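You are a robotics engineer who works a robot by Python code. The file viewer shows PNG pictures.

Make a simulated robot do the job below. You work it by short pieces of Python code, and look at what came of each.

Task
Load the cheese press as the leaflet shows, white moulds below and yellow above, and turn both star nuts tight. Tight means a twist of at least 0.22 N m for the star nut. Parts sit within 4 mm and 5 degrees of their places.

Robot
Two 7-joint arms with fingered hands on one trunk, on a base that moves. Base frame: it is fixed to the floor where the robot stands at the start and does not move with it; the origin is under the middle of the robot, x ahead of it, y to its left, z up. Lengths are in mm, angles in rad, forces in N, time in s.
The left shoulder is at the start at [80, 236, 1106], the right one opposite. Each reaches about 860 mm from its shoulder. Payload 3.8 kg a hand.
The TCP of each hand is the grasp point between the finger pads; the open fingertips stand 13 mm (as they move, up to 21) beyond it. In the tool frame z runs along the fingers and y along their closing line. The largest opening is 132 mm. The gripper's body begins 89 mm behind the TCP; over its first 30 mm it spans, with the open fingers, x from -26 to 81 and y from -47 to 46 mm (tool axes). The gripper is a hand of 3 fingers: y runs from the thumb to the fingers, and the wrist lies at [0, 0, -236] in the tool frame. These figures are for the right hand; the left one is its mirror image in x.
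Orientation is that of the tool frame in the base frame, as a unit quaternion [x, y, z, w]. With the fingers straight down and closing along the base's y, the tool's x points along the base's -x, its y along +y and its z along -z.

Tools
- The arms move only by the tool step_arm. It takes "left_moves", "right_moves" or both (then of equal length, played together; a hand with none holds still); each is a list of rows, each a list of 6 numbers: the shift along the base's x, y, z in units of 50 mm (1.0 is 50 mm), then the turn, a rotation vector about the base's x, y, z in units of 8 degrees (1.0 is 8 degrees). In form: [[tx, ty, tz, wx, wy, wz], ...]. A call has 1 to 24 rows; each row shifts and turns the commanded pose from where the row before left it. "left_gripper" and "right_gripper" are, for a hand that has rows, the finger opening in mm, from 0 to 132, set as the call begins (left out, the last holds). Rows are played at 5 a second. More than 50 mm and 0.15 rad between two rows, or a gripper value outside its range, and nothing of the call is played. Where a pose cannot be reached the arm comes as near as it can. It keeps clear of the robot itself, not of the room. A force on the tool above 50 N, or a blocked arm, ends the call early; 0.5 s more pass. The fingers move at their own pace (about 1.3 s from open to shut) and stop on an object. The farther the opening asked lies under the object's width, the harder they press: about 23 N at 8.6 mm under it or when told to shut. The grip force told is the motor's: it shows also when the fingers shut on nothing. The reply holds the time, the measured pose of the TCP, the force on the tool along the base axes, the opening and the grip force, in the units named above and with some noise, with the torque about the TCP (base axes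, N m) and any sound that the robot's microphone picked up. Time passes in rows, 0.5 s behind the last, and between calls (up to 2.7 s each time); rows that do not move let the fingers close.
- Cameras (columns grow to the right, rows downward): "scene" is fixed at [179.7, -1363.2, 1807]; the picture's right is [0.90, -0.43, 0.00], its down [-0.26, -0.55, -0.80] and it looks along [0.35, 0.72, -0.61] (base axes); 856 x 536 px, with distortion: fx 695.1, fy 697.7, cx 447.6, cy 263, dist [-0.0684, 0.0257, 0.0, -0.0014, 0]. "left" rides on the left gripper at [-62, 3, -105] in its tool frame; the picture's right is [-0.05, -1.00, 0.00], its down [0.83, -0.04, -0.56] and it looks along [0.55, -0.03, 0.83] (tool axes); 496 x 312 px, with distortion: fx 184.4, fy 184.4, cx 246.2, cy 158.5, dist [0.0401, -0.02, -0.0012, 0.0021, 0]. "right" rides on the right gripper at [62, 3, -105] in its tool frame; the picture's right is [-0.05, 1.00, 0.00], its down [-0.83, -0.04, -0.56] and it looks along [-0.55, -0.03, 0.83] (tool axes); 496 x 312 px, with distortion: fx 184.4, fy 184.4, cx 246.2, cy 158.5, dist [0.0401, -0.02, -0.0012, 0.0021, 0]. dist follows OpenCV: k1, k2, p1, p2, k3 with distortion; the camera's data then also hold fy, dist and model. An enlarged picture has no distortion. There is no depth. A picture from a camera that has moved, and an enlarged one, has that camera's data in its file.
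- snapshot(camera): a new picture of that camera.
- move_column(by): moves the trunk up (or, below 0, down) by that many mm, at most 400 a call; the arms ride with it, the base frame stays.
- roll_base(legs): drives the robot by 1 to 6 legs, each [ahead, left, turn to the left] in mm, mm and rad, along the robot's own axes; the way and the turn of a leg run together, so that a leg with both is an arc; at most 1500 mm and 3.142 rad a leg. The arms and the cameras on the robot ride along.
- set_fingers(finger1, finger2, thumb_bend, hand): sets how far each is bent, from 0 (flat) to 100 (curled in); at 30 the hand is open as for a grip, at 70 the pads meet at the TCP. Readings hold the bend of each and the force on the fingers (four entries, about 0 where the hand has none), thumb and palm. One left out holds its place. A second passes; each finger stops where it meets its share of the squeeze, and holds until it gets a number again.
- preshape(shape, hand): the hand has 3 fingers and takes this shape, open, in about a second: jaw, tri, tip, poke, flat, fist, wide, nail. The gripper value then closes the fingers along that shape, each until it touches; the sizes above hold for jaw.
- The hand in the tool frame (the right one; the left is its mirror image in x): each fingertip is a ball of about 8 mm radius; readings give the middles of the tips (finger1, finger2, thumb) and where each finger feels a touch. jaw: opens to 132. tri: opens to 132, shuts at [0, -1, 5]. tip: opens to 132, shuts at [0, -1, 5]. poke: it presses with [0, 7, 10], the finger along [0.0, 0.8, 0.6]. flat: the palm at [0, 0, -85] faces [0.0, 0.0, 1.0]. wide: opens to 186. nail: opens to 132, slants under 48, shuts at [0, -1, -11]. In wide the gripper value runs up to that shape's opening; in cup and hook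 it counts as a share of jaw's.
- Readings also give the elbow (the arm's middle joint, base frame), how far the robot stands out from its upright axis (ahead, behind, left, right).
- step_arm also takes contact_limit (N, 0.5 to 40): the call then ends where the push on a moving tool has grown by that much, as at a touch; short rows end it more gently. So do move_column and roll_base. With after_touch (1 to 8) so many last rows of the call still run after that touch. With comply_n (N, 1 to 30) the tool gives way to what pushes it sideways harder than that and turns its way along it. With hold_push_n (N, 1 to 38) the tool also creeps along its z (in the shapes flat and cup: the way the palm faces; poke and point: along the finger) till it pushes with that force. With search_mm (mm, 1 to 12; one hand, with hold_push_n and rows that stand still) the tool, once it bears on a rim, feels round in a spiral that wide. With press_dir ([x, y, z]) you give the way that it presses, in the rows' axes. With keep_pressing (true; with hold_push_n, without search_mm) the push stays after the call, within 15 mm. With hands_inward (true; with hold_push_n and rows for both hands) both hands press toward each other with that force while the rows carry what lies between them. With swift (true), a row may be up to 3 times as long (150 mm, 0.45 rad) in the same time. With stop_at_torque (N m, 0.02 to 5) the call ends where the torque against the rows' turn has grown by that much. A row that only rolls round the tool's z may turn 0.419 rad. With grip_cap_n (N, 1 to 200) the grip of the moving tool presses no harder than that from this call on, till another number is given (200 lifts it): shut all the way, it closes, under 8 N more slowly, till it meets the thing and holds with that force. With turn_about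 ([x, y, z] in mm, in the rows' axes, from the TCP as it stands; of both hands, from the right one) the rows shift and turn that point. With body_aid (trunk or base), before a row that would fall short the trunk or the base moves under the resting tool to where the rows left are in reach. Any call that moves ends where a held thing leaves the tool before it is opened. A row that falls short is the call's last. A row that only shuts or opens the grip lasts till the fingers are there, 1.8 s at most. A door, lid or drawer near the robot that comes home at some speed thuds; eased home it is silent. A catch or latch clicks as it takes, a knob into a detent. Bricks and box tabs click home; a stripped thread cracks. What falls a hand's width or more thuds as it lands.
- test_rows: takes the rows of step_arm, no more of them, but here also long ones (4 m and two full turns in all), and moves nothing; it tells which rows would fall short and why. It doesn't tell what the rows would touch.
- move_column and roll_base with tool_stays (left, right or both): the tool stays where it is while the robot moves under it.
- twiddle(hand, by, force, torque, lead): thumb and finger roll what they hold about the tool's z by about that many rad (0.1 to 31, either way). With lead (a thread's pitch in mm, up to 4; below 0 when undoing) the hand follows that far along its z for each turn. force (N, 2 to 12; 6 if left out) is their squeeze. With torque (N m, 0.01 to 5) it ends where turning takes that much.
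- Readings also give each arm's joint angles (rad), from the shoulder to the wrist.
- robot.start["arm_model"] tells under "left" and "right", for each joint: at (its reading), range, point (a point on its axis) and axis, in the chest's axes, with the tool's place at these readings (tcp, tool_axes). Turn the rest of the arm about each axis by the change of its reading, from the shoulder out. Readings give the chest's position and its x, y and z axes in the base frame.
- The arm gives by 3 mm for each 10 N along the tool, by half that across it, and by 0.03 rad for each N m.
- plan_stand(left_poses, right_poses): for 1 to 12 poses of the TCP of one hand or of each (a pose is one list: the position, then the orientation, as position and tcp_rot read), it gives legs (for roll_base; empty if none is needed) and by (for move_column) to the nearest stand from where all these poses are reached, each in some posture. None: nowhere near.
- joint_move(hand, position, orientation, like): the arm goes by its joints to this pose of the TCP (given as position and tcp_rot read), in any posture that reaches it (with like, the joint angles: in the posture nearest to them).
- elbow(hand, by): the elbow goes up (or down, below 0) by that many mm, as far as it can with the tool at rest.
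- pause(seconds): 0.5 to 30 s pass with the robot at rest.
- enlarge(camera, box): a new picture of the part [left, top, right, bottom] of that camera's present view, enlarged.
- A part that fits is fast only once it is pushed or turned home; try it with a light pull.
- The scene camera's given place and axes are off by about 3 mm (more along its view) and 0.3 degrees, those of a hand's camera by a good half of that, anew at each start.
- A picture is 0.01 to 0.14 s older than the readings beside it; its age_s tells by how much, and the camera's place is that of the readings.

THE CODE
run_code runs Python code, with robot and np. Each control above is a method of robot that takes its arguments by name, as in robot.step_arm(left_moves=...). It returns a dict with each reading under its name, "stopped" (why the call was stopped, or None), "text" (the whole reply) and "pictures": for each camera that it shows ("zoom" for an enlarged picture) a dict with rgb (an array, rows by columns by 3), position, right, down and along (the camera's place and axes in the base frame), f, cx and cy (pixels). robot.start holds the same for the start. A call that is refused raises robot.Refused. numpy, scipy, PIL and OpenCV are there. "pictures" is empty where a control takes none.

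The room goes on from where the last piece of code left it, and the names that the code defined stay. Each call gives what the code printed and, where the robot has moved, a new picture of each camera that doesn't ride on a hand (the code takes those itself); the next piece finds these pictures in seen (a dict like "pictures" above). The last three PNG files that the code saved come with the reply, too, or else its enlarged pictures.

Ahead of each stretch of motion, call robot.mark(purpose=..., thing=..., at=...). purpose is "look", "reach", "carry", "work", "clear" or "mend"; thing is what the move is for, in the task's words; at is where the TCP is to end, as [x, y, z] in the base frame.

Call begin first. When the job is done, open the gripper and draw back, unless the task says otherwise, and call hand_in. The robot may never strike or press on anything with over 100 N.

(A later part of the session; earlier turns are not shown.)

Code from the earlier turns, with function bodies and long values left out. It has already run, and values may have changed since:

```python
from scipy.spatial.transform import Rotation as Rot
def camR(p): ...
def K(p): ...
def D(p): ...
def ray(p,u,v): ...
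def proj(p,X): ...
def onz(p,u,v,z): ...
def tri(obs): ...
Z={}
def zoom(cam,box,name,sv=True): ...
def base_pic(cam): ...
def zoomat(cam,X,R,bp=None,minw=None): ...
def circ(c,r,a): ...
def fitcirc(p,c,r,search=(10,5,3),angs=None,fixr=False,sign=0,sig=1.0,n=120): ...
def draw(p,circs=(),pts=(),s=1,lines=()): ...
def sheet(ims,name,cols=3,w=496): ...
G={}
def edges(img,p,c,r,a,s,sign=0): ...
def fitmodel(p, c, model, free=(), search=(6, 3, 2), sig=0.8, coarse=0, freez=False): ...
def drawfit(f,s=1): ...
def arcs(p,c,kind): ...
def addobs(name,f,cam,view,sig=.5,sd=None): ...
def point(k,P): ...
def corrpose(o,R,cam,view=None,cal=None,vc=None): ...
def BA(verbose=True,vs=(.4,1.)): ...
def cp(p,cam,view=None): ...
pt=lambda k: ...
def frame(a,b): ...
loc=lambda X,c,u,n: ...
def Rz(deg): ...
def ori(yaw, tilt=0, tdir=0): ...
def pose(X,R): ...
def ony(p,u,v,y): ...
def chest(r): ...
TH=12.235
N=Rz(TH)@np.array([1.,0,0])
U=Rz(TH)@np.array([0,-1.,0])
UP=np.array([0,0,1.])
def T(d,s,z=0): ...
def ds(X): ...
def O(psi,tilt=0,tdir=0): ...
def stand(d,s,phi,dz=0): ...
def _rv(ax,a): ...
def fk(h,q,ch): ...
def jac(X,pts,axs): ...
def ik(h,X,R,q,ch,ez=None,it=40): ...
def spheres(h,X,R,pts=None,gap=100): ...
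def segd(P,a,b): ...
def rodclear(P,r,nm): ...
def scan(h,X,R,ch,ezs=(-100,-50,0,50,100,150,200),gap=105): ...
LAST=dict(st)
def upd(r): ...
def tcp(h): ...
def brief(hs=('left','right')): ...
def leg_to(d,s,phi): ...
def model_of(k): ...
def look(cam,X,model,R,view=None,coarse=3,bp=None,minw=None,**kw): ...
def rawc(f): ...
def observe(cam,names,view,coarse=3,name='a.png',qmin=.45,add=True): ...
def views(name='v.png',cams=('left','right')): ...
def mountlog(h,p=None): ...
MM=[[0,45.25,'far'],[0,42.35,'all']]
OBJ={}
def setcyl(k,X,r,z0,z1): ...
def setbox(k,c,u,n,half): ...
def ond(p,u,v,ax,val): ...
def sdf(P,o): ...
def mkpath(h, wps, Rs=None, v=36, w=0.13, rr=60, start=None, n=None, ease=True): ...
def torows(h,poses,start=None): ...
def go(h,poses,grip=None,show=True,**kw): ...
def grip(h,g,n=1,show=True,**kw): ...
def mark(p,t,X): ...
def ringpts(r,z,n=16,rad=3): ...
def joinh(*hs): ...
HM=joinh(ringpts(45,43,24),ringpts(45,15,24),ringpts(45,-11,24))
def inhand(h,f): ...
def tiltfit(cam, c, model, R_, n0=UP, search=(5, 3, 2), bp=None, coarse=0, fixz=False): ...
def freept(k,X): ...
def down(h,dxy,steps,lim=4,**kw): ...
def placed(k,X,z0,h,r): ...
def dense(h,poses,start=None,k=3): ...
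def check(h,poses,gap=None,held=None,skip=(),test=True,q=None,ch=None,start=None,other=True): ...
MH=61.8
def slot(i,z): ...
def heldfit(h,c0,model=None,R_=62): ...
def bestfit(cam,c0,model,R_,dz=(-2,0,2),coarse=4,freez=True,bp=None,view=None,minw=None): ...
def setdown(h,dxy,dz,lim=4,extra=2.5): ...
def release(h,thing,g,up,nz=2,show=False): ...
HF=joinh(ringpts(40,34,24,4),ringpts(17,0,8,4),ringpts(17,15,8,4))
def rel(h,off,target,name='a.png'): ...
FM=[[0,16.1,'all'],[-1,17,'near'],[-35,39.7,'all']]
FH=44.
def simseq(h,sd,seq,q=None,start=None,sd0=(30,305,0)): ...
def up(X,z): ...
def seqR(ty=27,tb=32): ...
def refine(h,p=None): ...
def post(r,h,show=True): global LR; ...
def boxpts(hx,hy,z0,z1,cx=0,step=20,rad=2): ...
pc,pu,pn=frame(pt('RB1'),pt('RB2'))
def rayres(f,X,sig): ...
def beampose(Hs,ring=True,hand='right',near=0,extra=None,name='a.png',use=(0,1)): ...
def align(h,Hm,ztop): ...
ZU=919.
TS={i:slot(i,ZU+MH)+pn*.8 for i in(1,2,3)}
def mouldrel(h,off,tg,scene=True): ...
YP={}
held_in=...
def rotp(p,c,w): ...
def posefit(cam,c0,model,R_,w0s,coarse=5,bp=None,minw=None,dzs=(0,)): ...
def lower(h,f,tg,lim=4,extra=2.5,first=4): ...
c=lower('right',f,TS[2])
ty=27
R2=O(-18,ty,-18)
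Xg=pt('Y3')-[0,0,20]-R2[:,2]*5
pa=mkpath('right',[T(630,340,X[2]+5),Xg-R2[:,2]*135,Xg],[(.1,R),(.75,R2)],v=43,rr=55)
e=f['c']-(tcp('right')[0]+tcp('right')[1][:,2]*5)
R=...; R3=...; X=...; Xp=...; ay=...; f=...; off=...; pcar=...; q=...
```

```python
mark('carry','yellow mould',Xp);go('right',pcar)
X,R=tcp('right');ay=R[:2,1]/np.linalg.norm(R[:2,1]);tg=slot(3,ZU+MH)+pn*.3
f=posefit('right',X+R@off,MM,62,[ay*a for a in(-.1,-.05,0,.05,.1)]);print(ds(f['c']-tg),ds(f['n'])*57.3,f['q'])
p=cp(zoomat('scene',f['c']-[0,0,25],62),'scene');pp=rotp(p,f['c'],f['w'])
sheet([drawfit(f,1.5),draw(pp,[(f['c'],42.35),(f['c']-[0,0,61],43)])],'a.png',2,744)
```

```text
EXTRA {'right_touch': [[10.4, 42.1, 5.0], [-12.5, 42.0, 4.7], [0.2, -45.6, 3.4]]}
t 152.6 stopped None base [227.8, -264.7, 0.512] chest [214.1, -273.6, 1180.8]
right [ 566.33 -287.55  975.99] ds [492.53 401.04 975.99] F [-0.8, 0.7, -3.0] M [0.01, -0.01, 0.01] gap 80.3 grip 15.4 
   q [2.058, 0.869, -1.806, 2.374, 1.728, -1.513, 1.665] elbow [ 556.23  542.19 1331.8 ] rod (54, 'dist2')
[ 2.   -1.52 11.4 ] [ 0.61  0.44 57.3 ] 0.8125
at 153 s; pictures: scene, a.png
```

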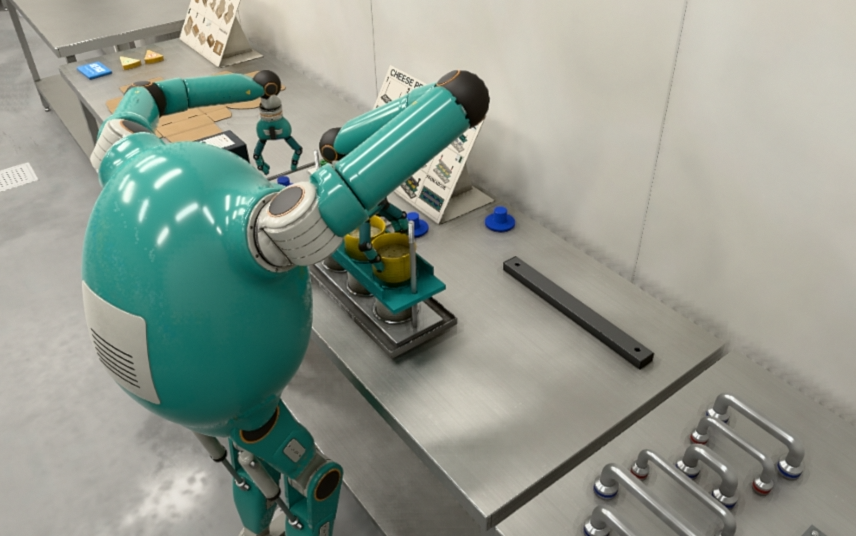

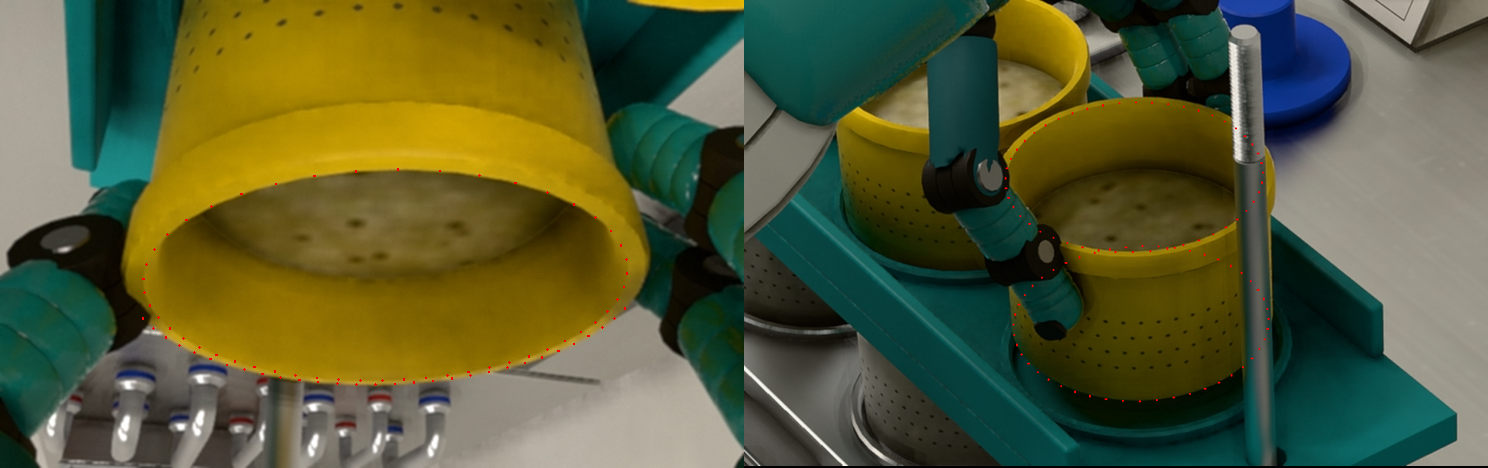

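```python
c=lower('right',f,tg);print(ds(c-slot(3,ZU+MH)))
if abs(c[2]-tg[2])<2:
    setcyl('Y3',c,45.3,ZU,ZU+62)
    release('right','yellow mould',112,55)
    f=posefit('right',c-[0,0,1],MM,62,[ay*a for a in(-.02,0,.02)],coarse=3);print('Y3',ds(f['c']-slot(3,ZU+MH)),ds(f['n'])*57.3,f['q']);YP[3]=f['c']
    X,R=tcp('right')
    for tb,td in((32,15),(32,25),(36,20),(28,22)):
        R2=O(td,tb,td);Xg=pt('B4')+[0,0,1.2]-[0,0,11]-R2[:,2]*5
        pa=mkpath('right',[T(630,380,X[2]+5),Xg-R2[:,2]*60+[0,0,50],Xg],[(.15,R),(.8,R2)],v=42,rr=50)
        print(tb,td);q=check('right',pa,60)
```

```text
EXTRA {'right_touch': [[11.0, 42.3, 4.9], [-11.6, 41.6, 5.7], [-0.9, -45.8, 4.4]], 'stopped in row 6 (right hand)': "the force on the tool changed by as much as was asked; the commanded pose now lies on the row's line, as far along as the tool got"}
t 154.7 stopped stopped in row 6 (right hand): the force on the tool changed by as much as was asked; the commanded pose now lies on the row's line, as far along as the tool got base [227.9, -264.7, 0.512] chest [214.1, -273.5, 1180.8]
right [ 565.72 -290.72  964.26] ds [491.26 404.01 964.26] F [0.5, -0.1, -2.0] M [0.03, 0.0, 0.03] gap 80.3 grip 14.9 
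   q [2.037, 0.845, -1.826, 2.381, 1.691, -1.508, 1.702] elbow [ 557.52  536.74 1329.9 ] rod (52, 'dist2')
[ 0.85  1.34 -0.3 ]
Y3 [-0.01  1.58  0.87] [ 0.14  0.1  57.3 ] 0.8
32 15
right 51 rows; ikerr 0.0 q [ 1.56  0.56 -1.78  0.85  1.42 -0.7  -0.7 ] elbow [ 581.1   485.97 1156.53] | [(9, 'B4d', 'dist', 50), (12, 'B4', 'dist', 48), (17, 'table', 'dist', 50), (21, 'Y3', 'dist', 0), (25, 'rod2', 'upper', 50), (43, 'leaflet', 'prox', 43), (44, 'Y2', 'dist', 0)]
   17 rows: every row is in reach
32 25
right 54 rows; ikerr 0.0 q [ 1.53  0.6  -1.75  0.86  1.53 -0.64 -0.98] elbow [ 582.42  501.01 1154.61] | [(9, 'B4d', 'dist', 53), (12, 'B4', 'dist', 51), (17, 'table', 'dist', 53), (21, 'Y3', 'dist', 0), (27, 'rod2', 'upper', 53), (44, 'Y2', 'dist', 0)]
   18 rows: every row is in reach
36 20
right 54 rows; ikerr 0.0 q [ 1.57  0.62 -1.85  0.96  1.34 -0.58 -0.63] elbow [ 583.58  502.33 1164.6 ] | [(8, 'B4d', 'dist', 53), (12, 'B4', 'dist', 51), (16, 'table', 'dist', 53), (21, 'Y3', 'dist', 0), (35, 'rod2', 'upper', 53), (44, 'Y2', 'dist', 0)]
   18 rows: every row is in reach
28 22
right 54 rows; ikerr 0.0 q [ 1.53  0.54 -1.68  0.73  1.59 -0.75 -1.05] elbow [ 579.35  482.14 1147.11] | [(10, 'B4d', 'dist', 53), (12, 'B4', 'dist', 51), (17, 'rod2', 'upper', 53), (18, 'table', 'dist', 53), (21, 'Y3', 'dist', 0), (44, 'Y2', 'dist', 0)]
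   18 rows: every row is in reach
at 157 s; pictures: scene, 634_zoom.png
```

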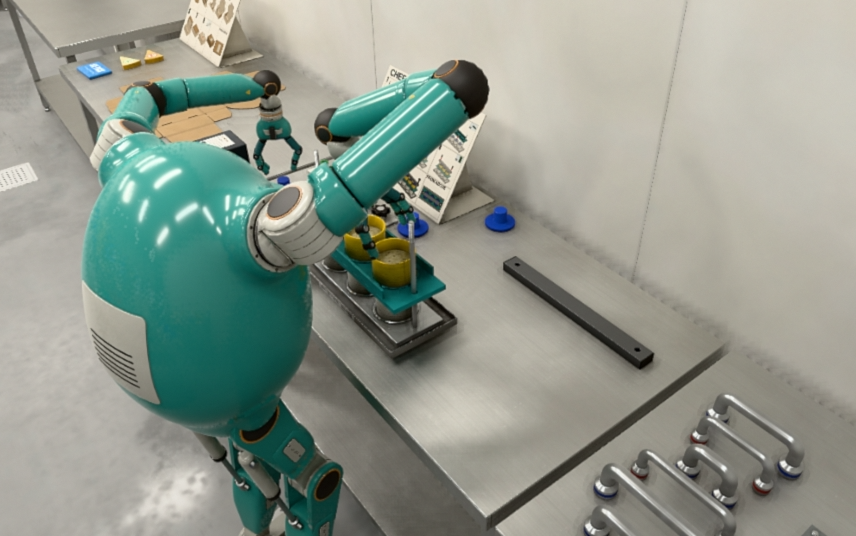

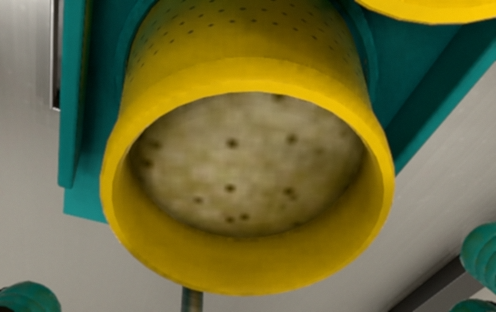

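```python
tb,td=32,20;R2=O(td,tb,td);Xg=pt('B4')+[0,0,1.2]-[0,0,11]-R2[:,2]*5
pa=mkpath('right',[T(630,380,X[2]+5),Xg-R2[:,2]*60+[0,0,50],Xg],[(.15,R),(.8,R2)],v=42,rr=50)
mark('reach','follower',Xg);go('right',pa,60)
X,R=tcp('right');ay=R[:2,1]/np.linalg.norm(R[:2,1])
f=bestfit('right',pt('B4')+[0,0,1.2],FM,50);print(f['c']-pt('B4'),f['q'],ds(f['c']-(X+R[:,2]*5)));drawfit(f,1.5).save('b.png')
```

```text
t 160.9 stopped None base [227.9, -264.7, 0.512] chest [214.2, -273.4, 1180.6]
right [942.95 -71.06 837.88] ds [906.47 269.28 837.88] F [0.4, -0.2, -0.2] M [-0.02, 0.02, 0.02] gap 59.5 grip 0.0 
   q [1.536, 0.579, -1.735, 0.838, 1.463, -0.679, -0.846] elbow [ 581.29  494.11 1154.1 ] rod (20, 'upper2')
[1.32 0.38 1.19] 0.712 [-0.11 -0.26 10.02]
at 161 s; pictures: scene, b.png
```

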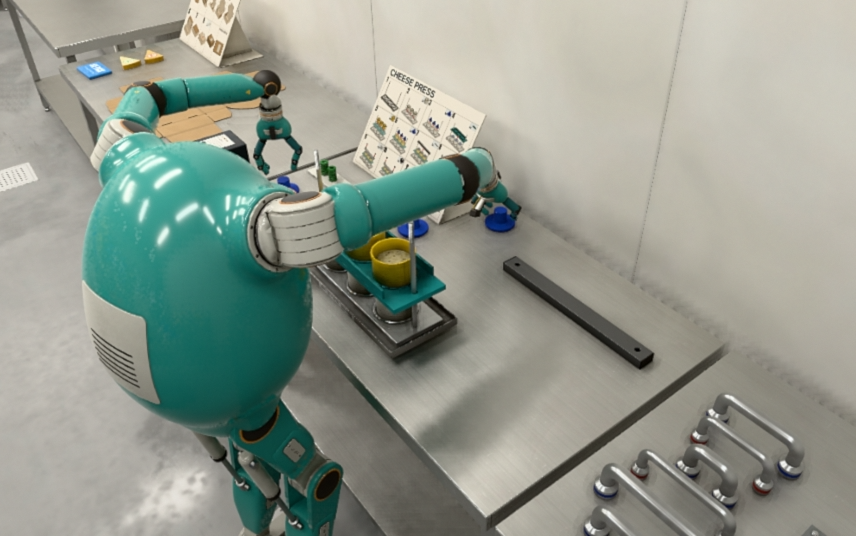

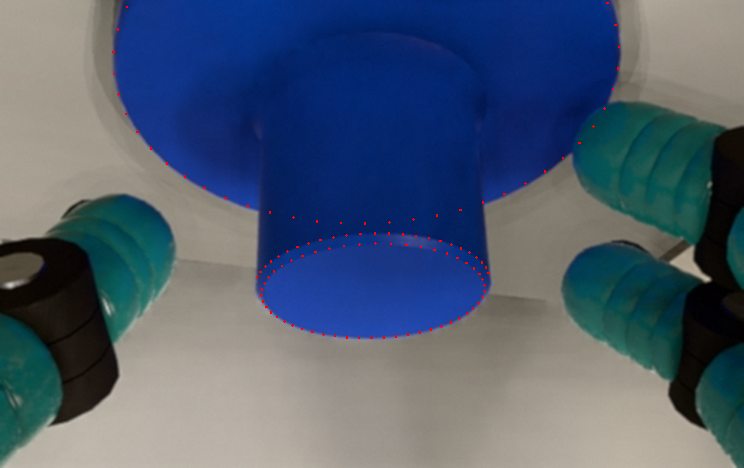

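```python
grip('right',10,grip_cap_n=10);print(LAST['right_fingertips'])
X,R=tcp('right');f=posefit('right',f['c'],FM,62,[ay*a for a in(-.04,0,.04)],coarse=3);off=inhand('right',f);print(off,f['q'],ds(f['n'])*57.3);drawfit(f,1.5).save('b.png')
R3=Rz(-80)@R;Xp=YP[3]+[0,0,FH]-R3@off
pcar=mkpath('right',[up(X,920),T(740,330,1030),T(620,390,1058),up(Xp,1058),Xp+[0,0,10]],[(.1,R),(.8,R3)],v=40,rr=42)
q=check('right',pcar,30,held_in(R,HF),skip=('B4','B4d','table'))
```

```text
EXTRA {'left_mean force': [0.19, -0.27, -0.14], 'right_mean force': [0.06, 0.06, 0.26], 'right_touch': [[10.2, 17.6, 5.7], [-8.6, 16.1, 1.8], [0.7, -15.0, 2.9]]}
t 162.3 stopped None base [227.9, -264.7, 0.512] chest [214.2, -273.4, 1180.6]
right [942.85 -71.59 837.82] ds [906.26 269.77 837.82] F [-0.6, 1.1, 0.6] M [0.02, 0.01, 0.0] gap 29.7 grip 9.7 
   q [1.536, 0.581, -1.737, 0.841, 1.459, -0.679, -0.841] elbow [ 581.29  494.11 1154.1 ] rod (20, 'upper2')
[[11.9, 23.2, 5.5], [-12.8, 21.5, 5.5], [0.4, -21.8, 2.5]]
[-4.82  1.55 -4.62] 0.772 [-0.36 -0.72 57.29]
right 51 rows; ikerr 0.0 q [ 2.18  0.88 -1.75  2.4   1.86 -1.62  1.59] elbow [ 538.56  538.69 1368.92] | [(10, 'Y3', 'held', 50), (25, 'rod2', 'held', 50), (28, 'Y2', 'held', 50)]
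   17 rows: every row is in reach
at 162 s; pictures: scene, b.png
```

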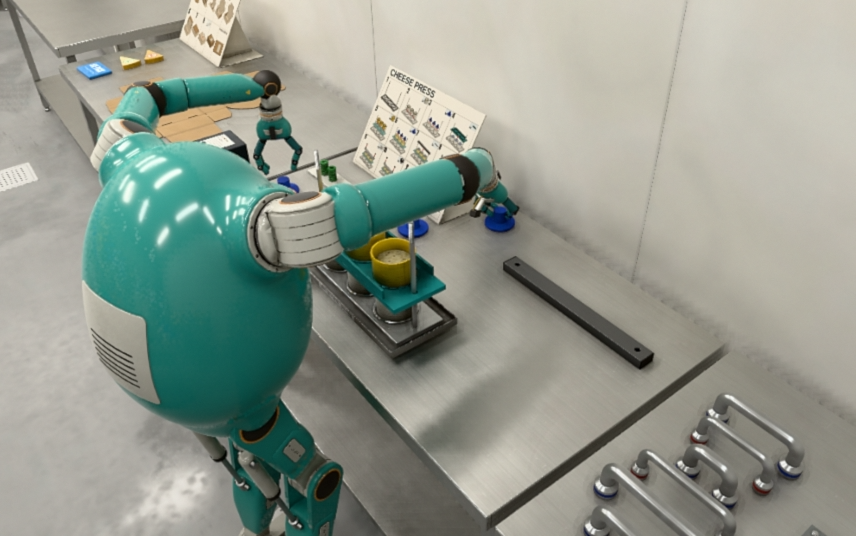

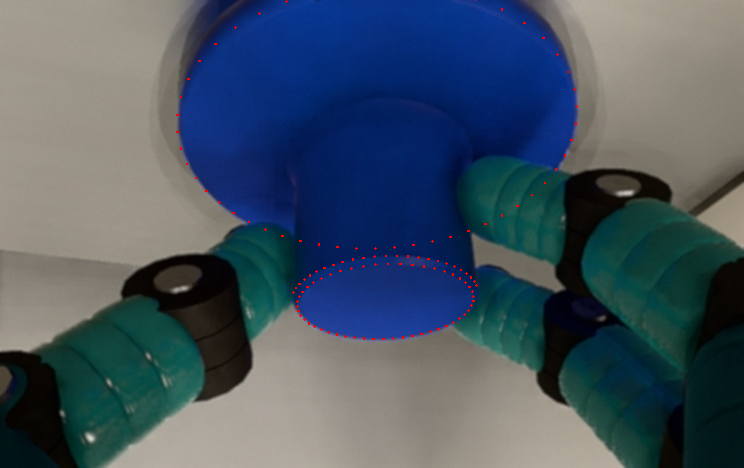

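```python
mark('carry','follower',Xp-[0,0,26]);go('right',pcar)
X,R=tcp('right');ay=R[:2,1]/np.linalg.norm(R[:2,1])
f=posefit('right',X+R@off,FM,62,[ay*a for a in(-.2,-.13,-.06,0,.06,.13,.2)],coarse=4);print(ds(f['c']-YP[3]),ds(f['n'])*57.3,f['q'])
p=cp(zoomat('scene',f['c']-[0,0,35],62),'scene');pp=rotp(p,f['c'],f['w'])
sheet([drawfit(f,1.5),draw(pp,[(f['c'],16.1),(f['c']-[0,0,35],39.7)])],'a.png',2,744)
```

```text
EXTRA {'right_touch': [[9.5, 18.0, 6.3], [-8.6, 15.4, 3.7], [1.3, -15.0, 2.8]]}
t 166.2 stopped None base [227.9, -264.7, 0.512] chest [211.0, -274.5, 1181.9]
right [ 562.74 -294.27 1029.41] ds [ 487.6   406.84 1029.41] F [0.7, 1.0, -1.1] M [-0.03, -0.01, -0.01] gap 29.2 grip 9.6 
   q [2.203, 0.866, -1.782, 2.395, 1.855, -1.59, 1.585] elbow [ 533.56  532.57 1376.2 ] rod (47, 'dist2')
[-0.5  -1.47 53.89] [-0.58 -2.9  57.22] 0.724
at 166 s; pictures: scene, a.png
```

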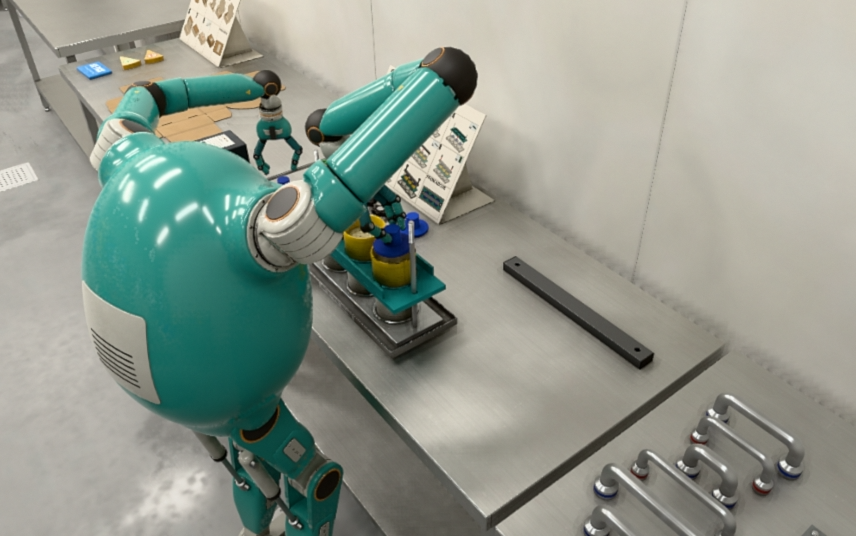

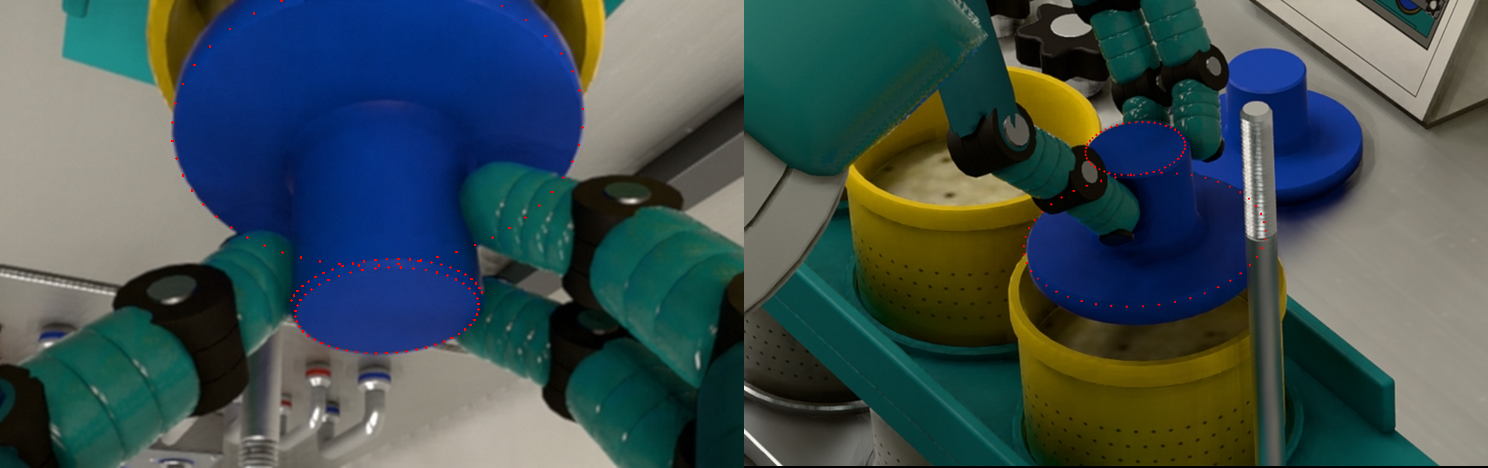

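```python
tg=YP[3]+[0,0,18]-N*.4-U*.5
c=lower('right',f,tg,lim=3,extra=4,first=2);print(ds(c-slot(3,ZU+MH)))
if abs(c[2]-tg[2])<2.5:
    setcyl('B4',c,17,950,c[2]);del OBJ['B4d']
    release('right','follower',41,42)
    f=look('right',c,[[-1,17,'near'],[0,16.1,'all']],30,coarse=3);g=look('scene',c,[[-1,17,'near'],[0,16.1,'all']],30,coarse=3)
    Xt,e=tri([(x['p'],*proj(x['p'],x['c'])[0]) for x in(f,g)]);print('knob',ds(Xt-slot(3,0)),e,f['q'],g['q']);sheet([drawfit(f),drawfit(g)],'a.png',2,600)
    X,R=tcp('right')
    for tb,td,ps in((18,25,25),(15,35,35),(0,0,20)):
        R2=O(ps,tb,td);Xg=pt('B3')+[0,0,1.2]-[0,0,10.5]-R2[:,2]*5
        pa=mkpath('right',[T(620,340,X[2]+5),Xg-R2[:,2]*60+[0,0,50],Xg],[(.15,R),(.8,R2)],v=42,rr=50)
        print(tb,td);q=check('right',pa,58)
        for dpsi in(0,-40):
            R3=Rz(dpsi)@R2;Xp=YP[2]+[0,0,FH-5]
            pcar=mkpath('right',[up(Xg,930),T(660,220,1050),up(Xp,1058),Xp+[0,0,10],Xp-[0,0,26]],[(.1,R2),(.7,R3)],v=40,rr=42,start=pa[-1])
            check('right',pcar,30,held_in(R2,HF),skip=('B3','B3d','table','Y2'),q=q,start=pa[-1],test=False)
```

```text
EXTRA {'right_touch': [[9.7, 16.9, 6.3], [-7.9, 15.6, 3.5], [1.4, -16.0, 3.5]], 'stopped in row 13 (right hand)': "the force on the tool changed by as much as was asked; the commanded pose now lies on the row's line, as far along as the tool got"}
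t 169.3 stopped stopped in row 13 (right hand): the force on the tool changed by as much as was asked; the commanded pose now lies on the row's line, as far along as the tool got base [227.9, -264.7, 0.512] chest [211.5, -274.2, 1181.5]
right [ 563.16 -295.84  993.24] ds [487.67 408.47 993.24] F [-0.3, -1.0, -0.7] M [0.03, -0.02, 0.01] gap 29.8 grip 9.9 
   q [2.124, 0.864, -1.815, 2.424, 1.74, -1.524, 1.641] elbow [ 548.34  539.87 1352.7 ] rod (46, 'dist2')
[-0.34  2.06 18.54]
knob [ -0.15   0.71 999.59] [0.3, 0.3] 0.8933333333333333 0.7533333333333333
18 25
right 51 rows; ikerr 0.0 q [ 1.67  0.47 -1.75  1.27  1.42 -0.96 -0.45] elbow [ 572.76  444.6  1187.24] | [(-21, 'board', 'dist', 50), (12, 'B3', 'dist', 50), (12, 'B3d', 'dist', 50), (20, 'table', 'dist', 50), (24, 'B4', 'dist', 2), (37, 'Y3', 'dist', 0)]
   17 rows: every row is in reach
right 42 rows; ikerr 0.0 q [ 2.02  0.97 -1.64  2.48  1.41 -1.23  0.26] elbow [ 550.9   575.47 1331.74] | [(-13, 'board', 'held', 3), (22, 'leaflet', 'held', 0), (25, 'Y1', 'held', 38), (25, 'Y3', 'held', 37), (26, 'flangeF', 'held', 41), (27, 'flangeN', 'held', 41), (37, 'tray', 'held', 41)]
right 42 rows; ikerr 0.0 q [ 2.1   0.8  -1.68  2.35  1.59 -1.35  0.93] elbow [ 548.28  517.21 1347.09] | [(-13, 'board', 'held', 2), (22, 'leaflet', 'held', 0), (26, 'Y1', 'held', 41), (26, 'Y3', 'held', 41), (26, 'flangeF', 'held', 41), (27, 'flangeN', 'held', 41), (37, 'tray', 'held', 41)]
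15 35
right 57 rows; ikerr 0.0 q [ 1.65  0.47 -1.7   1.21  1.51 -0.97 -0.74] elbow [ 573.49  448.47 1180.95] | [(-16, 'board', 'dist', 56), (12, 'B3', 'dist', 56), (13, 'B3d', 'dist', 56), (21, 'table', 'dist', 56), (24, 'B4', 'dist', 2), (37, 'Y3', 'dist', 0), (40, 'leaflet', 'dist', 56)]
   19 rows: every row is in reach
right 42 rows; ikerr 0.0 q [ 1.98  1.02 -1.61  2.46  1.47 -1.19 -0.  ] elbow [ 551.13  592.15 1323.17] | [(-13, 'board', 'held', 0), (22, 'leaflet', 'held', 0), (25, 'Y1', 'held', 38), (25, 'Y3', 'held', 37), (26, 'flangeF', 'held', 41), (27, 'flangeN', 'held', 41), (37, 'tray', 'held', 41)]
right 42 rows; ikerr 0.0 q [ 2.07  0.86 -1.67  2.37  1.58 -1.3   0.72] elbow [ 549.93  538.72 1343.01] | [(-13, 'board', 'held', 0), (22, 'leaflet', 'held', 0), (26, 'Y1', 'held', 41), (26, 'Y3', 'held', 41), (26, 'flangeF', 'held', 41), (27, 'flangeN', 'held', 41), (37, 'tray', 'held', 41)]
0 0
right 51 rows; ikerr 0.0 q [ 1.62  0.25 -1.6   0.71  1.76 -1.28 -0.86] elbow [ 549.06  387.32 1154.22] | [(-20, 'board', 'dist', 50), (12, 'B3', 'dist', 50), (16, 'B3d', 'dist', 50), (24, 'B4', 'dist', 2), (24, 'table', 'dist', 50), (37, 'Y3', 'dist', 0), (38, 'rod2', 'upper', 50)]
   17 rows: every row is in reach
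right 42 rows; ikerr 0.0 q [ 1.9   0.97 -1.53  2.23  1.78 -1.31 -0.  ] elbow [ 561.61  579.59 1301.85] | [(-12, 'board', 'held', 0), (21, 'leaflet', 'held', 0), (25, 'Y1', 'held', 38), (25, 'Y3', 'held', 37), (26, 'flangeF', 'held', 41), (27, 'flangeN', 'held', 41), (37, 'tray', 'held', 41)]
right 42 rows; ikerr 0.0 q [ 1.95  0.97 -1.59  2.23  1.8  -1.26  0.68] elbow [ 557.37  576.97 1315.15] | [(-12, 'board', 'held', 0), (21, 'leaflet', 'held', 0), (26, 'Y1', 'held', 41), (26, 'Y3', 'held', 41), (26, 'flangeF', 'held', 41), (27, 'flangeN', 'held', 41), (37, 'tray', 'held', 41)]
at 171 s; pictures: scene, a.png
```

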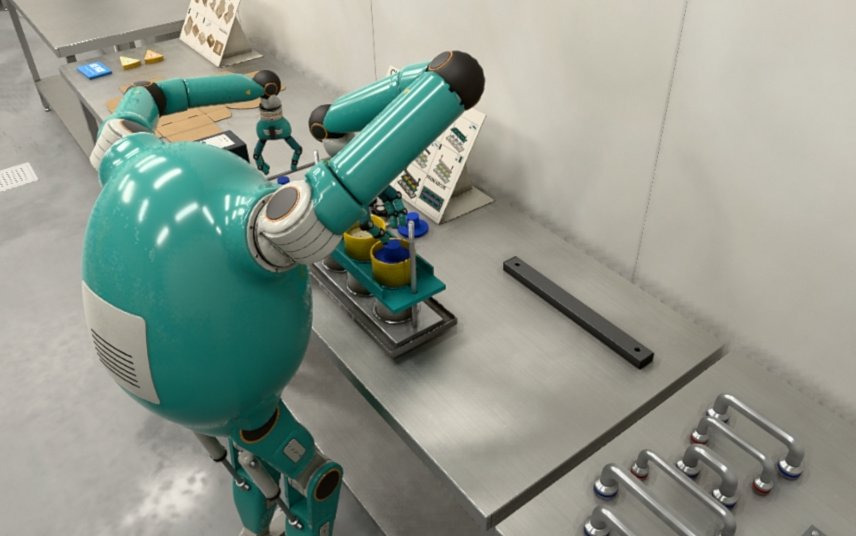

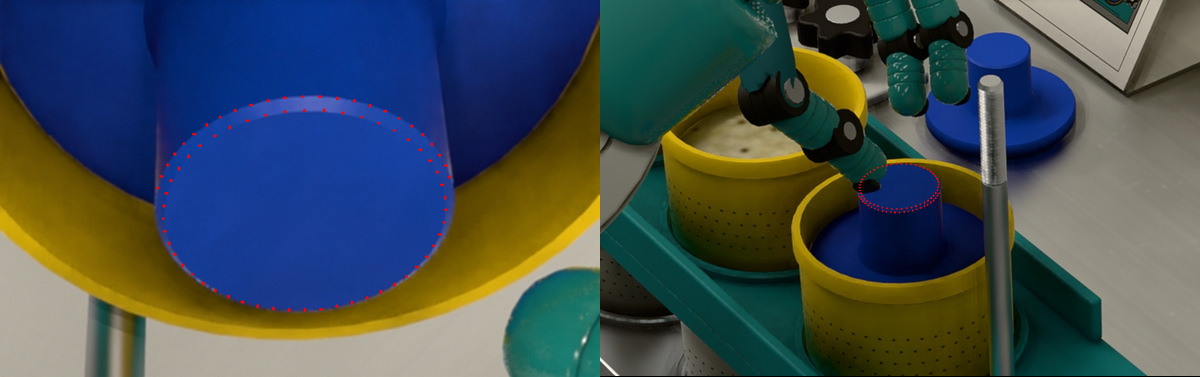

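```python
KZU=999.6
views()
sp=cp(Z['s_spr'],'scene');sn=cp(Z['s_nut'],'scene')
L6=cp(base_pic('left'),'left')
G2={'S1':tri([(sp,203,122),(L6,672/1.5,33/1.5)]),'S2':tri([(sp,300,195),(L6,668/1.5,130/1.5)]),'A1':tri([(sn,247,138),(L6,619/1.5,206/1.5)]),'A2':tri([(sn,302,206),(L6,611/1.5,253/1.5)])}
ims=[]
for k,(X,e) in G2.items():
    print(k,ds(X),e)
    md=[[0,6.5,'all'],[0,12,'far']] if k[0]=='S' else [[0,6.3,'all'],[0,16,'far']]
    fs=fitmodel(sp if k[0]=='S' else sn,X,md,coarse=3,free=[(0,1),(1,1)],search=(5,3,2));fl=look('left',X,md,24,coarse=3,free=[(0,1),(1,1)],search=(5,3,2),minw=50)
    Xt,e=tri([(x['p'],*proj(x['p'],x['c'])[0]) for x in(fs,fl)]);print('  ',ds(Xt),e,np.round([m[1] for m in fs['model']],2),np.round([m[1] for m in fl['model']],2),fs['q'],fl['q']);G[k]=Xt
    ims+=[drawfit(fs),drawfit(fl)]
sheet(ims,'a.png',4,370)
```

```text
S1 [ 673.66 -223.63  847.78] [0.4, 0.4]
   [ 673.21 -223.54  847.61] [0.3, 0.3] [ 5.98 12.48] [ 6.1  12.29] 0.8125 0.975
S2 [ 674.53 -181.77  846.99] [0.2, 0.2]
   [ 673.75 -180.68  847.42] [0.3, 0.3] [ 5.99 12.44] [ 6.13 12.37] 0.9125 0.99375
A1 [ 674.29 -119.79  815.18] [0.1, 0.1]
   [ 674.06 -118.78  816.03] [0.3, 0.3] [ 6.48 16.3 ] [ 6.57 16.15] 0.80625 0.875
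A2 [668.12 -78.91 814.61] [0.2, 0.2]
   [667.17 -76.91 815.59] [0.5, 0.5] [ 5.64 17.02] [ 6.61 16.22] 0.89375 0.95625
at 171 s; pictures: v.png, a.png
```

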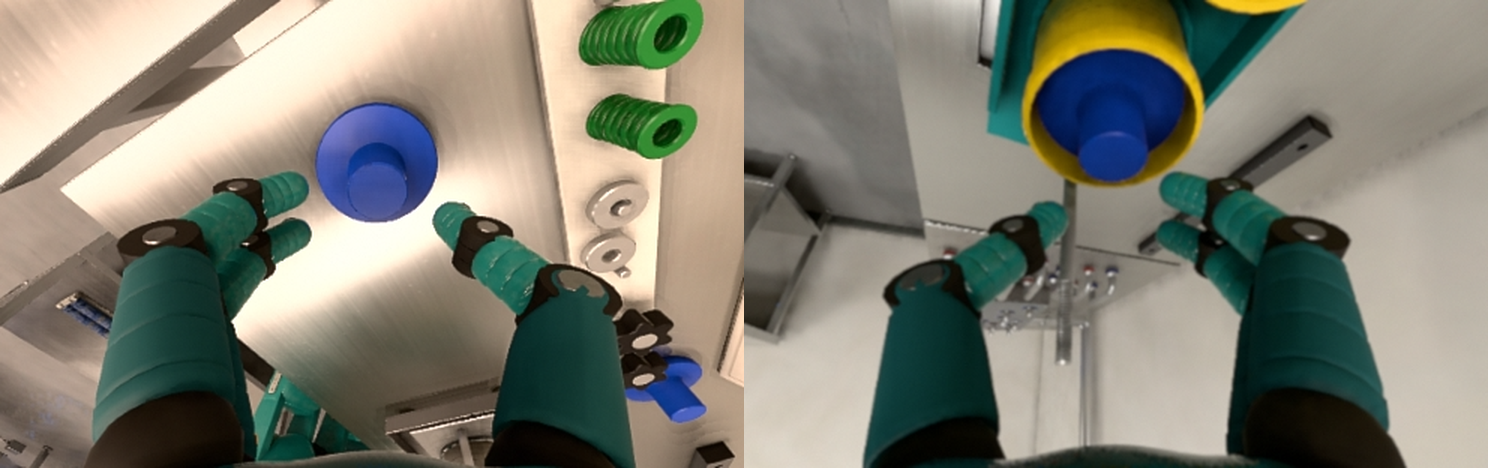

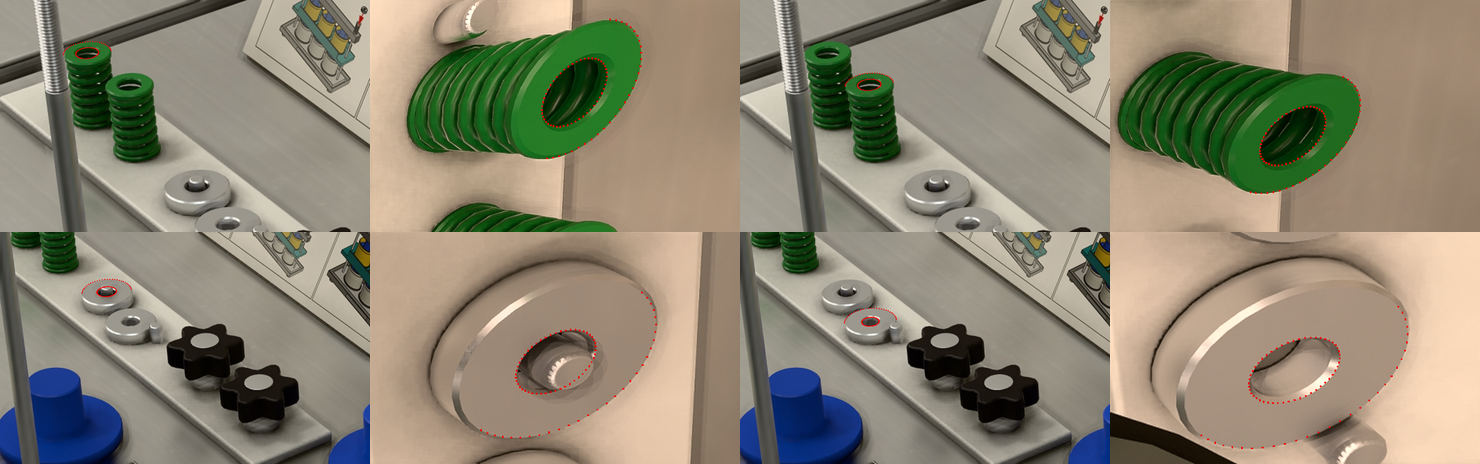

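```python
ZB=807.5
setbox('board',T(674,-86,803.6),U,N,[190,29,3.9])
for k in('S1','S2'): setcyl(k,G[k],12.5,ZB,847.5)
for k in('A1','A2'): setcyl(k,G[k],17,ZB,815.7)
for k in('N1','N2'): setcyl(k,pt(k),25,ZB,838.1)
setcyl('peg1',T(674,-242),4,ZB,820);setcyl('peg4',T(674,-57),4,ZB,820)
X,R=tcp('right');R2=O(20,5,30);Xg=pt('B3')+[0,0,1.2]-[0,0,10.5]-R2[:,2]*5
pa=mkpath('right',[T(620,340,X[2]+5),Xg+[0,0,105],Xg],[(.15,R),(.8,R2)],v=42,rr=50)
q=check('right',pa,56)
mark('reach','follower',Xg);go('right',pa,56)
X,R=tcp('right');ay=R[:2,1]/np.linalg.norm(R[:2,1])
f=bestfit('right',pt('B3')+[0,0,1.2],FM,50);e=f['c']-(X+R[:,2]*5);print(f['c']-pt('B3'),f['q'],ds(e));drawfit(f,1.5).save('b.png')
```

```text
right 51 rows; ikerr 0.0 q [ 1.63  0.35 -1.63  0.92  1.68 -1.17 -0.72] elbow [ 561.15  412.67 1164.59] | [(11, 'B3', 'dist', 50), (15, 'B3d', 'dist', 50), (22, 'N2', 'dist', 50), (23, 'board', 'dist', 50), (23, 'table', 'dist', 50), (24, 'B4', 'dist', 2), (36, 'rod2', 'upper', 50)]
   17 rows: every row is in reach
t 175.2 stopped None base [227.9, -264.7, 0.512] chest [211.1, -274.2, 1181.8]
right [730.45   2.78 838.37] ds [714.45 152.08 838.37] F [-0.7, 0.6, 0.4] M [0.0, 0.03, -0.03] gap 56.0 grip 0.1 
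   q [1.616, 0.354, -1.614, 0.939, 1.66, -1.175, -0.709] elbow [ 564.89  415.45 1161.5 ] rod (30, 'upper2')
[1.22 0.37 1.45] 0.768 [ 1.29 -0.35 10.52]
at 175 s; pictures: scene, b.png
```

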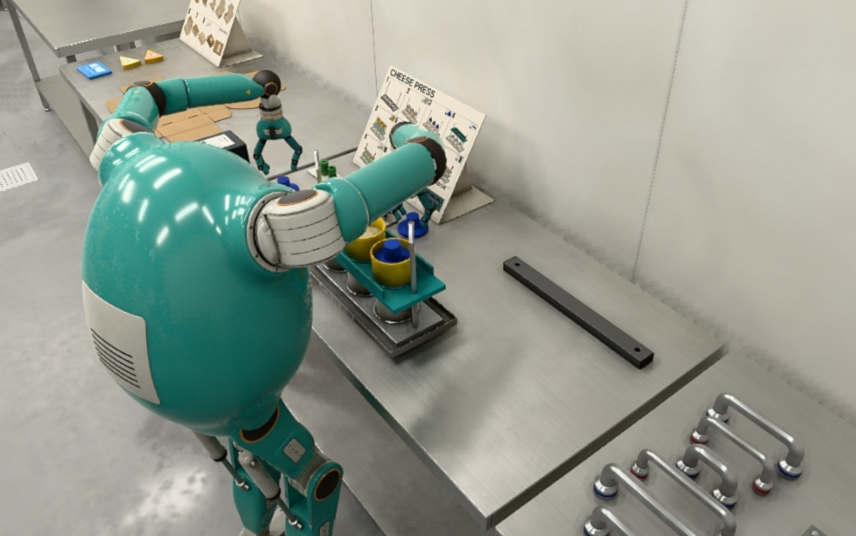

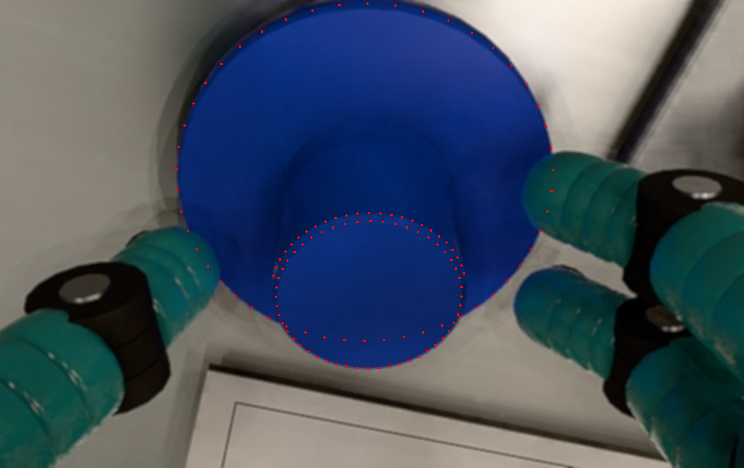

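```python
grip('right',10,show=False,grip_cap_n=12)
X,R=tcp('right');f=posefit('right',f['c'],FM,58,[ay*a for a in(-.02,0,.02)],coarse=3);off=inhand('right',f);print(off,f['q'],ds(f['n'])*57.3)
R3=Rz(15)@R;Xp=YP[2]+[0,0,FH]-R3@off
pcar=mkpath('right',[up(X,940),T(660,220,1055),up(Xp,1062),Xp+[0,0,10]],[(.1,R),(.7,R3)],v=40,rr=42)
q=check('right',pcar,30,held_in(R,HF),skip=('B3','B3d','table'))
mark('carry','follower',Xp-[0,0,26]);go('right',pcar)
X,R=tcp('right');ay=R[:2,1]/np.linalg.norm(R[:2,1])
f=posefit('right',X+R@off,FM,58,[ay*a for a in(-.05,0,.05)],coarse=3);print(ds(f['c']-YP[2]),ds(f['n'])*57.3,f['q'])
m=look('right',YP[2],MM,62,coarse=2);print('mould',ds(m['c']-YP[2]),m['q'])
sheet([drawfit(f,1.5),drawfit(m,1.5)],'a.png',2,744)
```

```text
[-2.37  1.79 -6.51] 0.768 [-0.1  -0.83 57.29]
right 39 rows; ikerr 0.0 q [ 1.93  1.04 -1.45  2.3   1.78 -1.33 -0.23] elbow [ 551.63  600.19 1316.55] | [(10, 'Y2', 'held', 38), (10, 'board', 'held', 0), (21, 'leaflet', 'held', 0), (26, 'Y3', 'held', 38), (30, 'N2', 'held', 3), (31, 'Y1', 'held', 38), (37, 'rod2', 'upper', 0)]
   13 rows: every row is in reach
EXTRA {'right_touch': [[7.7, 15.2, 5.3], [-9.6, 15.9, 4.1], [-0.5, -15.5, 3.8]]}
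t 179.6 stopped None base [227.9, -264.6, 0.512] chest [210.7, -274.5, 1182.2]
right [ 542.01 -188.95 1028.95] ds [ 489.66  299.52 1028.95] F [0.2, -1.3, -0.9] M [0.0, -0.01, 0.02] gap 28.3 grip 11.7 
   q [1.939, 1.037, -1.461, 2.3, 1.791, -1.318, -0.232] elbow [ 548.91  596.27 1321.  ] rod (127, 'prox2')
[-1.13 -0.58 54.82] [ 1.61 -2.25 57.23] 0.672
mould [-0.88 -0.97  0.  ] 0.48125
at 180 s; pictures: scene, a.png
```

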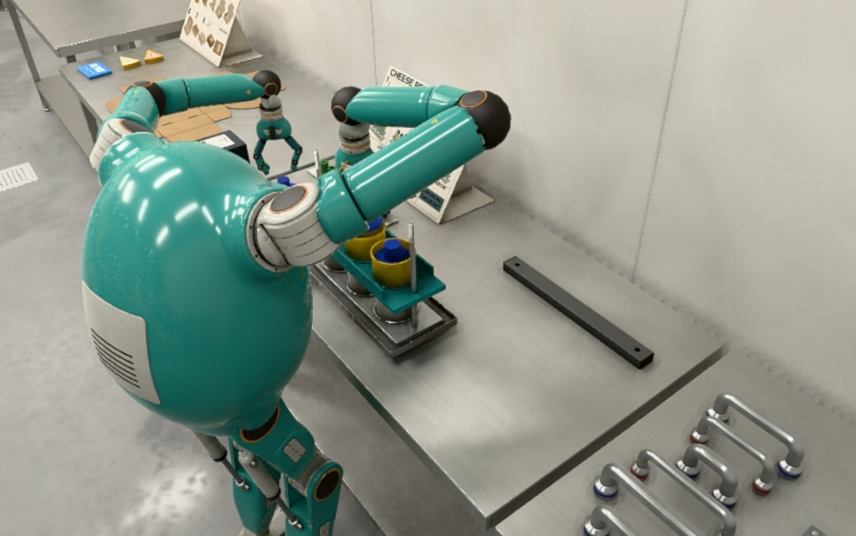

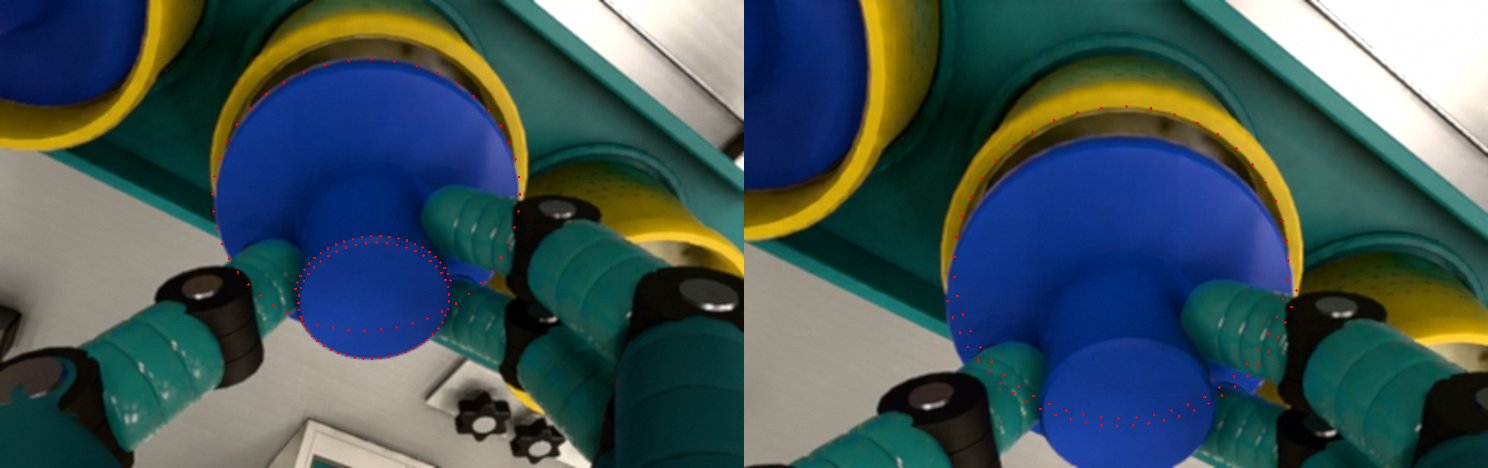

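```python
tg=up((YP[2]+m['c'])/2,KZU)-N*.3
c=lower('right',f,tg,lim=3,extra=4,first=2);print(ds(c-slot(2,KZU)))
if abs(c[2]-tg[2])<2.5:
    setcyl('B3',c,17,950,KZU);del OBJ['B3d']
    release('right','follower',41,42)
    f=look('right',up(c,KZU),[[-1,17,'near'],[0,16.1,'all']],30,coarse=3);print('knob',ds(f['c']-slot(2,KZU)),f['q']);drawfit(f).save('a.png')
    m=look('right',YP[1],MM,62,coarse=2);print('mould1',ds(m['c']-slot(1,0)),m['q'])
    bc,bu,bn=frame(pt('BH1'),pt('BH2'));psi_b=np.degrees(np.arctan2(bn[1],bn[0]))-TH
    X,R=tcp('right');Xg=up(bc,817)
    pa=mkpath('right',[T(630,340,X[2]+5),Xg+[0,0,110],Xg+[0,0,28]],[(.1,R),(.8,O(90+psi_b))],v=42,rr=55)
    q=check('right',pa,62)
```

```text
EXTRA {'right_touch': [[7.6, 15.9, 5.4], [-8.6, 15.9, 4.6], [0.1, -14.7, 4.5]], 'stopped in row 12 (right hand)': "the force on the tool changed by as much as was asked; the commanded pose now lies on the row's line, as far along as the tool got"}
t 182.5 stopped stopped in row 12 (right hand): the force on the tool changed by as much as was asked; the commanded pose now lies on the row's line, as far along as the tool got base [227.9, -264.7, 0.512] chest [211.2, -274.2, 1181.7]
right [ 543.03 -189.34  992.39] ds [490.57 300.12 992.39] F [0.1, 0.2, 1.8] M [-0.03, 0.01, -0.01] gap 27.7 grip 11.8 
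   q [1.887, 1.028, -1.525, 2.36, 1.627, -1.243, -0.164] elbow [ 558.7   598.29 1300.  ] rod (117, 'body2')
[0.63 1.17 0.18]
knob [1.02 0.69 0.  ] 0.7866666666666666
mould1 [  1.31  -0.86 980.21] 0.38125
right 45 rows; ikerr 0.0 q [ 1.33  1.22 -1.55  1.05  1.83 -1.19 -2.78] elbow [ 534.23  697.74 1184.6 ] | [(16, 'bar', 'dist', 44), (22, 'B3', 'dist', 2), (30, 'table', 'dist', 44), (39, 'Y2', 'dist', 0)]
   15 rows: every row is in reach
at 185 s; pictures: scene, a.png
```

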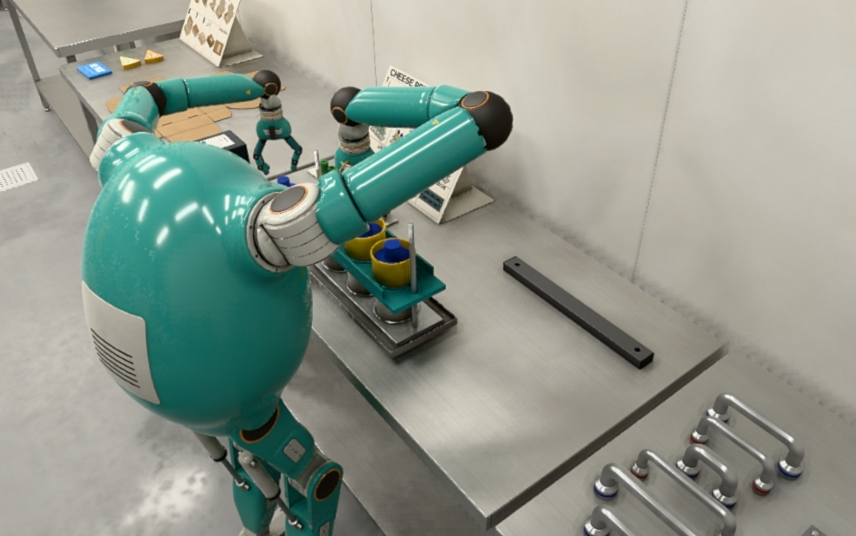

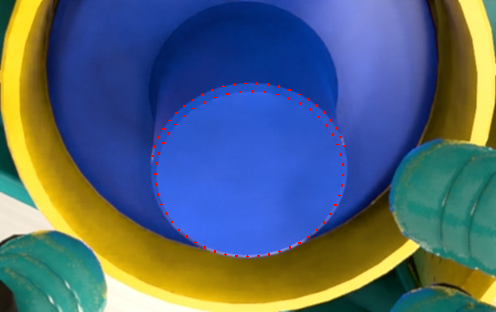

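```python
mark('reach','bar',Xg+[0,0,28]);go('right',pa,62)
X,R=tcp('left');f=bestfit('left',pt('B1')+[0,0,1.2],FM,50);print(f['c']-pt('B1'),f['q'])
Xg=f['c']-[0,0,5.5]
mark('reach','follower',Xg);go('left',[(up(Xg,X[2]-16),R),(up(Xg,Xg[2]+8),R),(Xg,R)],show=False)
grip('left',10,show=False)
X,R=tcp('left');ay=R[:2,1]/np.linalg.norm(R[:2,1]);f=posefit('left',f['c'],FM,58,[ay*a for a in(-.02,0,.02)],coarse=3);off=inhand('left',f);print(off,f['q'],ds(f['n'])*57.3,LAST['left_grasp_force'])
R3=O(-60);Xp=YP[1]+[0,0,FH]-R3@off
pcar=mkpath('left',[up(X,930),T(600,60,1060),T(585,190,1062),up(Xp,1062),Xp+[0,0,10]],[(.08,R),(.85,R3)],v=40,w=.14,rr=50)
q=check('left',pcar,30,HF,skip=('B1','B1d','table'))
```

```text
t 187.9 stopped None base [227.9, -264.7, 0.512] chest [211.4, -274.2, 1181.7]
right [ 920.94 -440.49  845.32] ds [806.67 625.65 845.32] F [-0.2, -0.3, -0.1] M [0.04, -0.01, 0.02] gap 61.2 grip 0.0 
   q [1.318, 1.22, -1.517, 1.044, 1.81, -1.206, -2.782] elbow [ 533.24  699.19 1180.2 ] rod (132, 'upper2')
[-0.34  0.63  0.8 ] 0.84
[ 0.28  2.36 -6.73] 0.748 [-0.44 -1.65 57.27] 12.0
left 63 rows; ikerr 0.0 q [ 1.59  0.64 -1.02  1.97 -1.5   1.79 -1.26] elbow [ 398.67  -89.46 1197.46] | [(8, 'Y1', 'held', 62), (25, 'rod1', 'held', 59), (27, 'Y2', 'held', 62)]
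   21 rows: every row is in reach
at 190 s; pictures: scene, 723_zoom.png, 731_zoom.png
```

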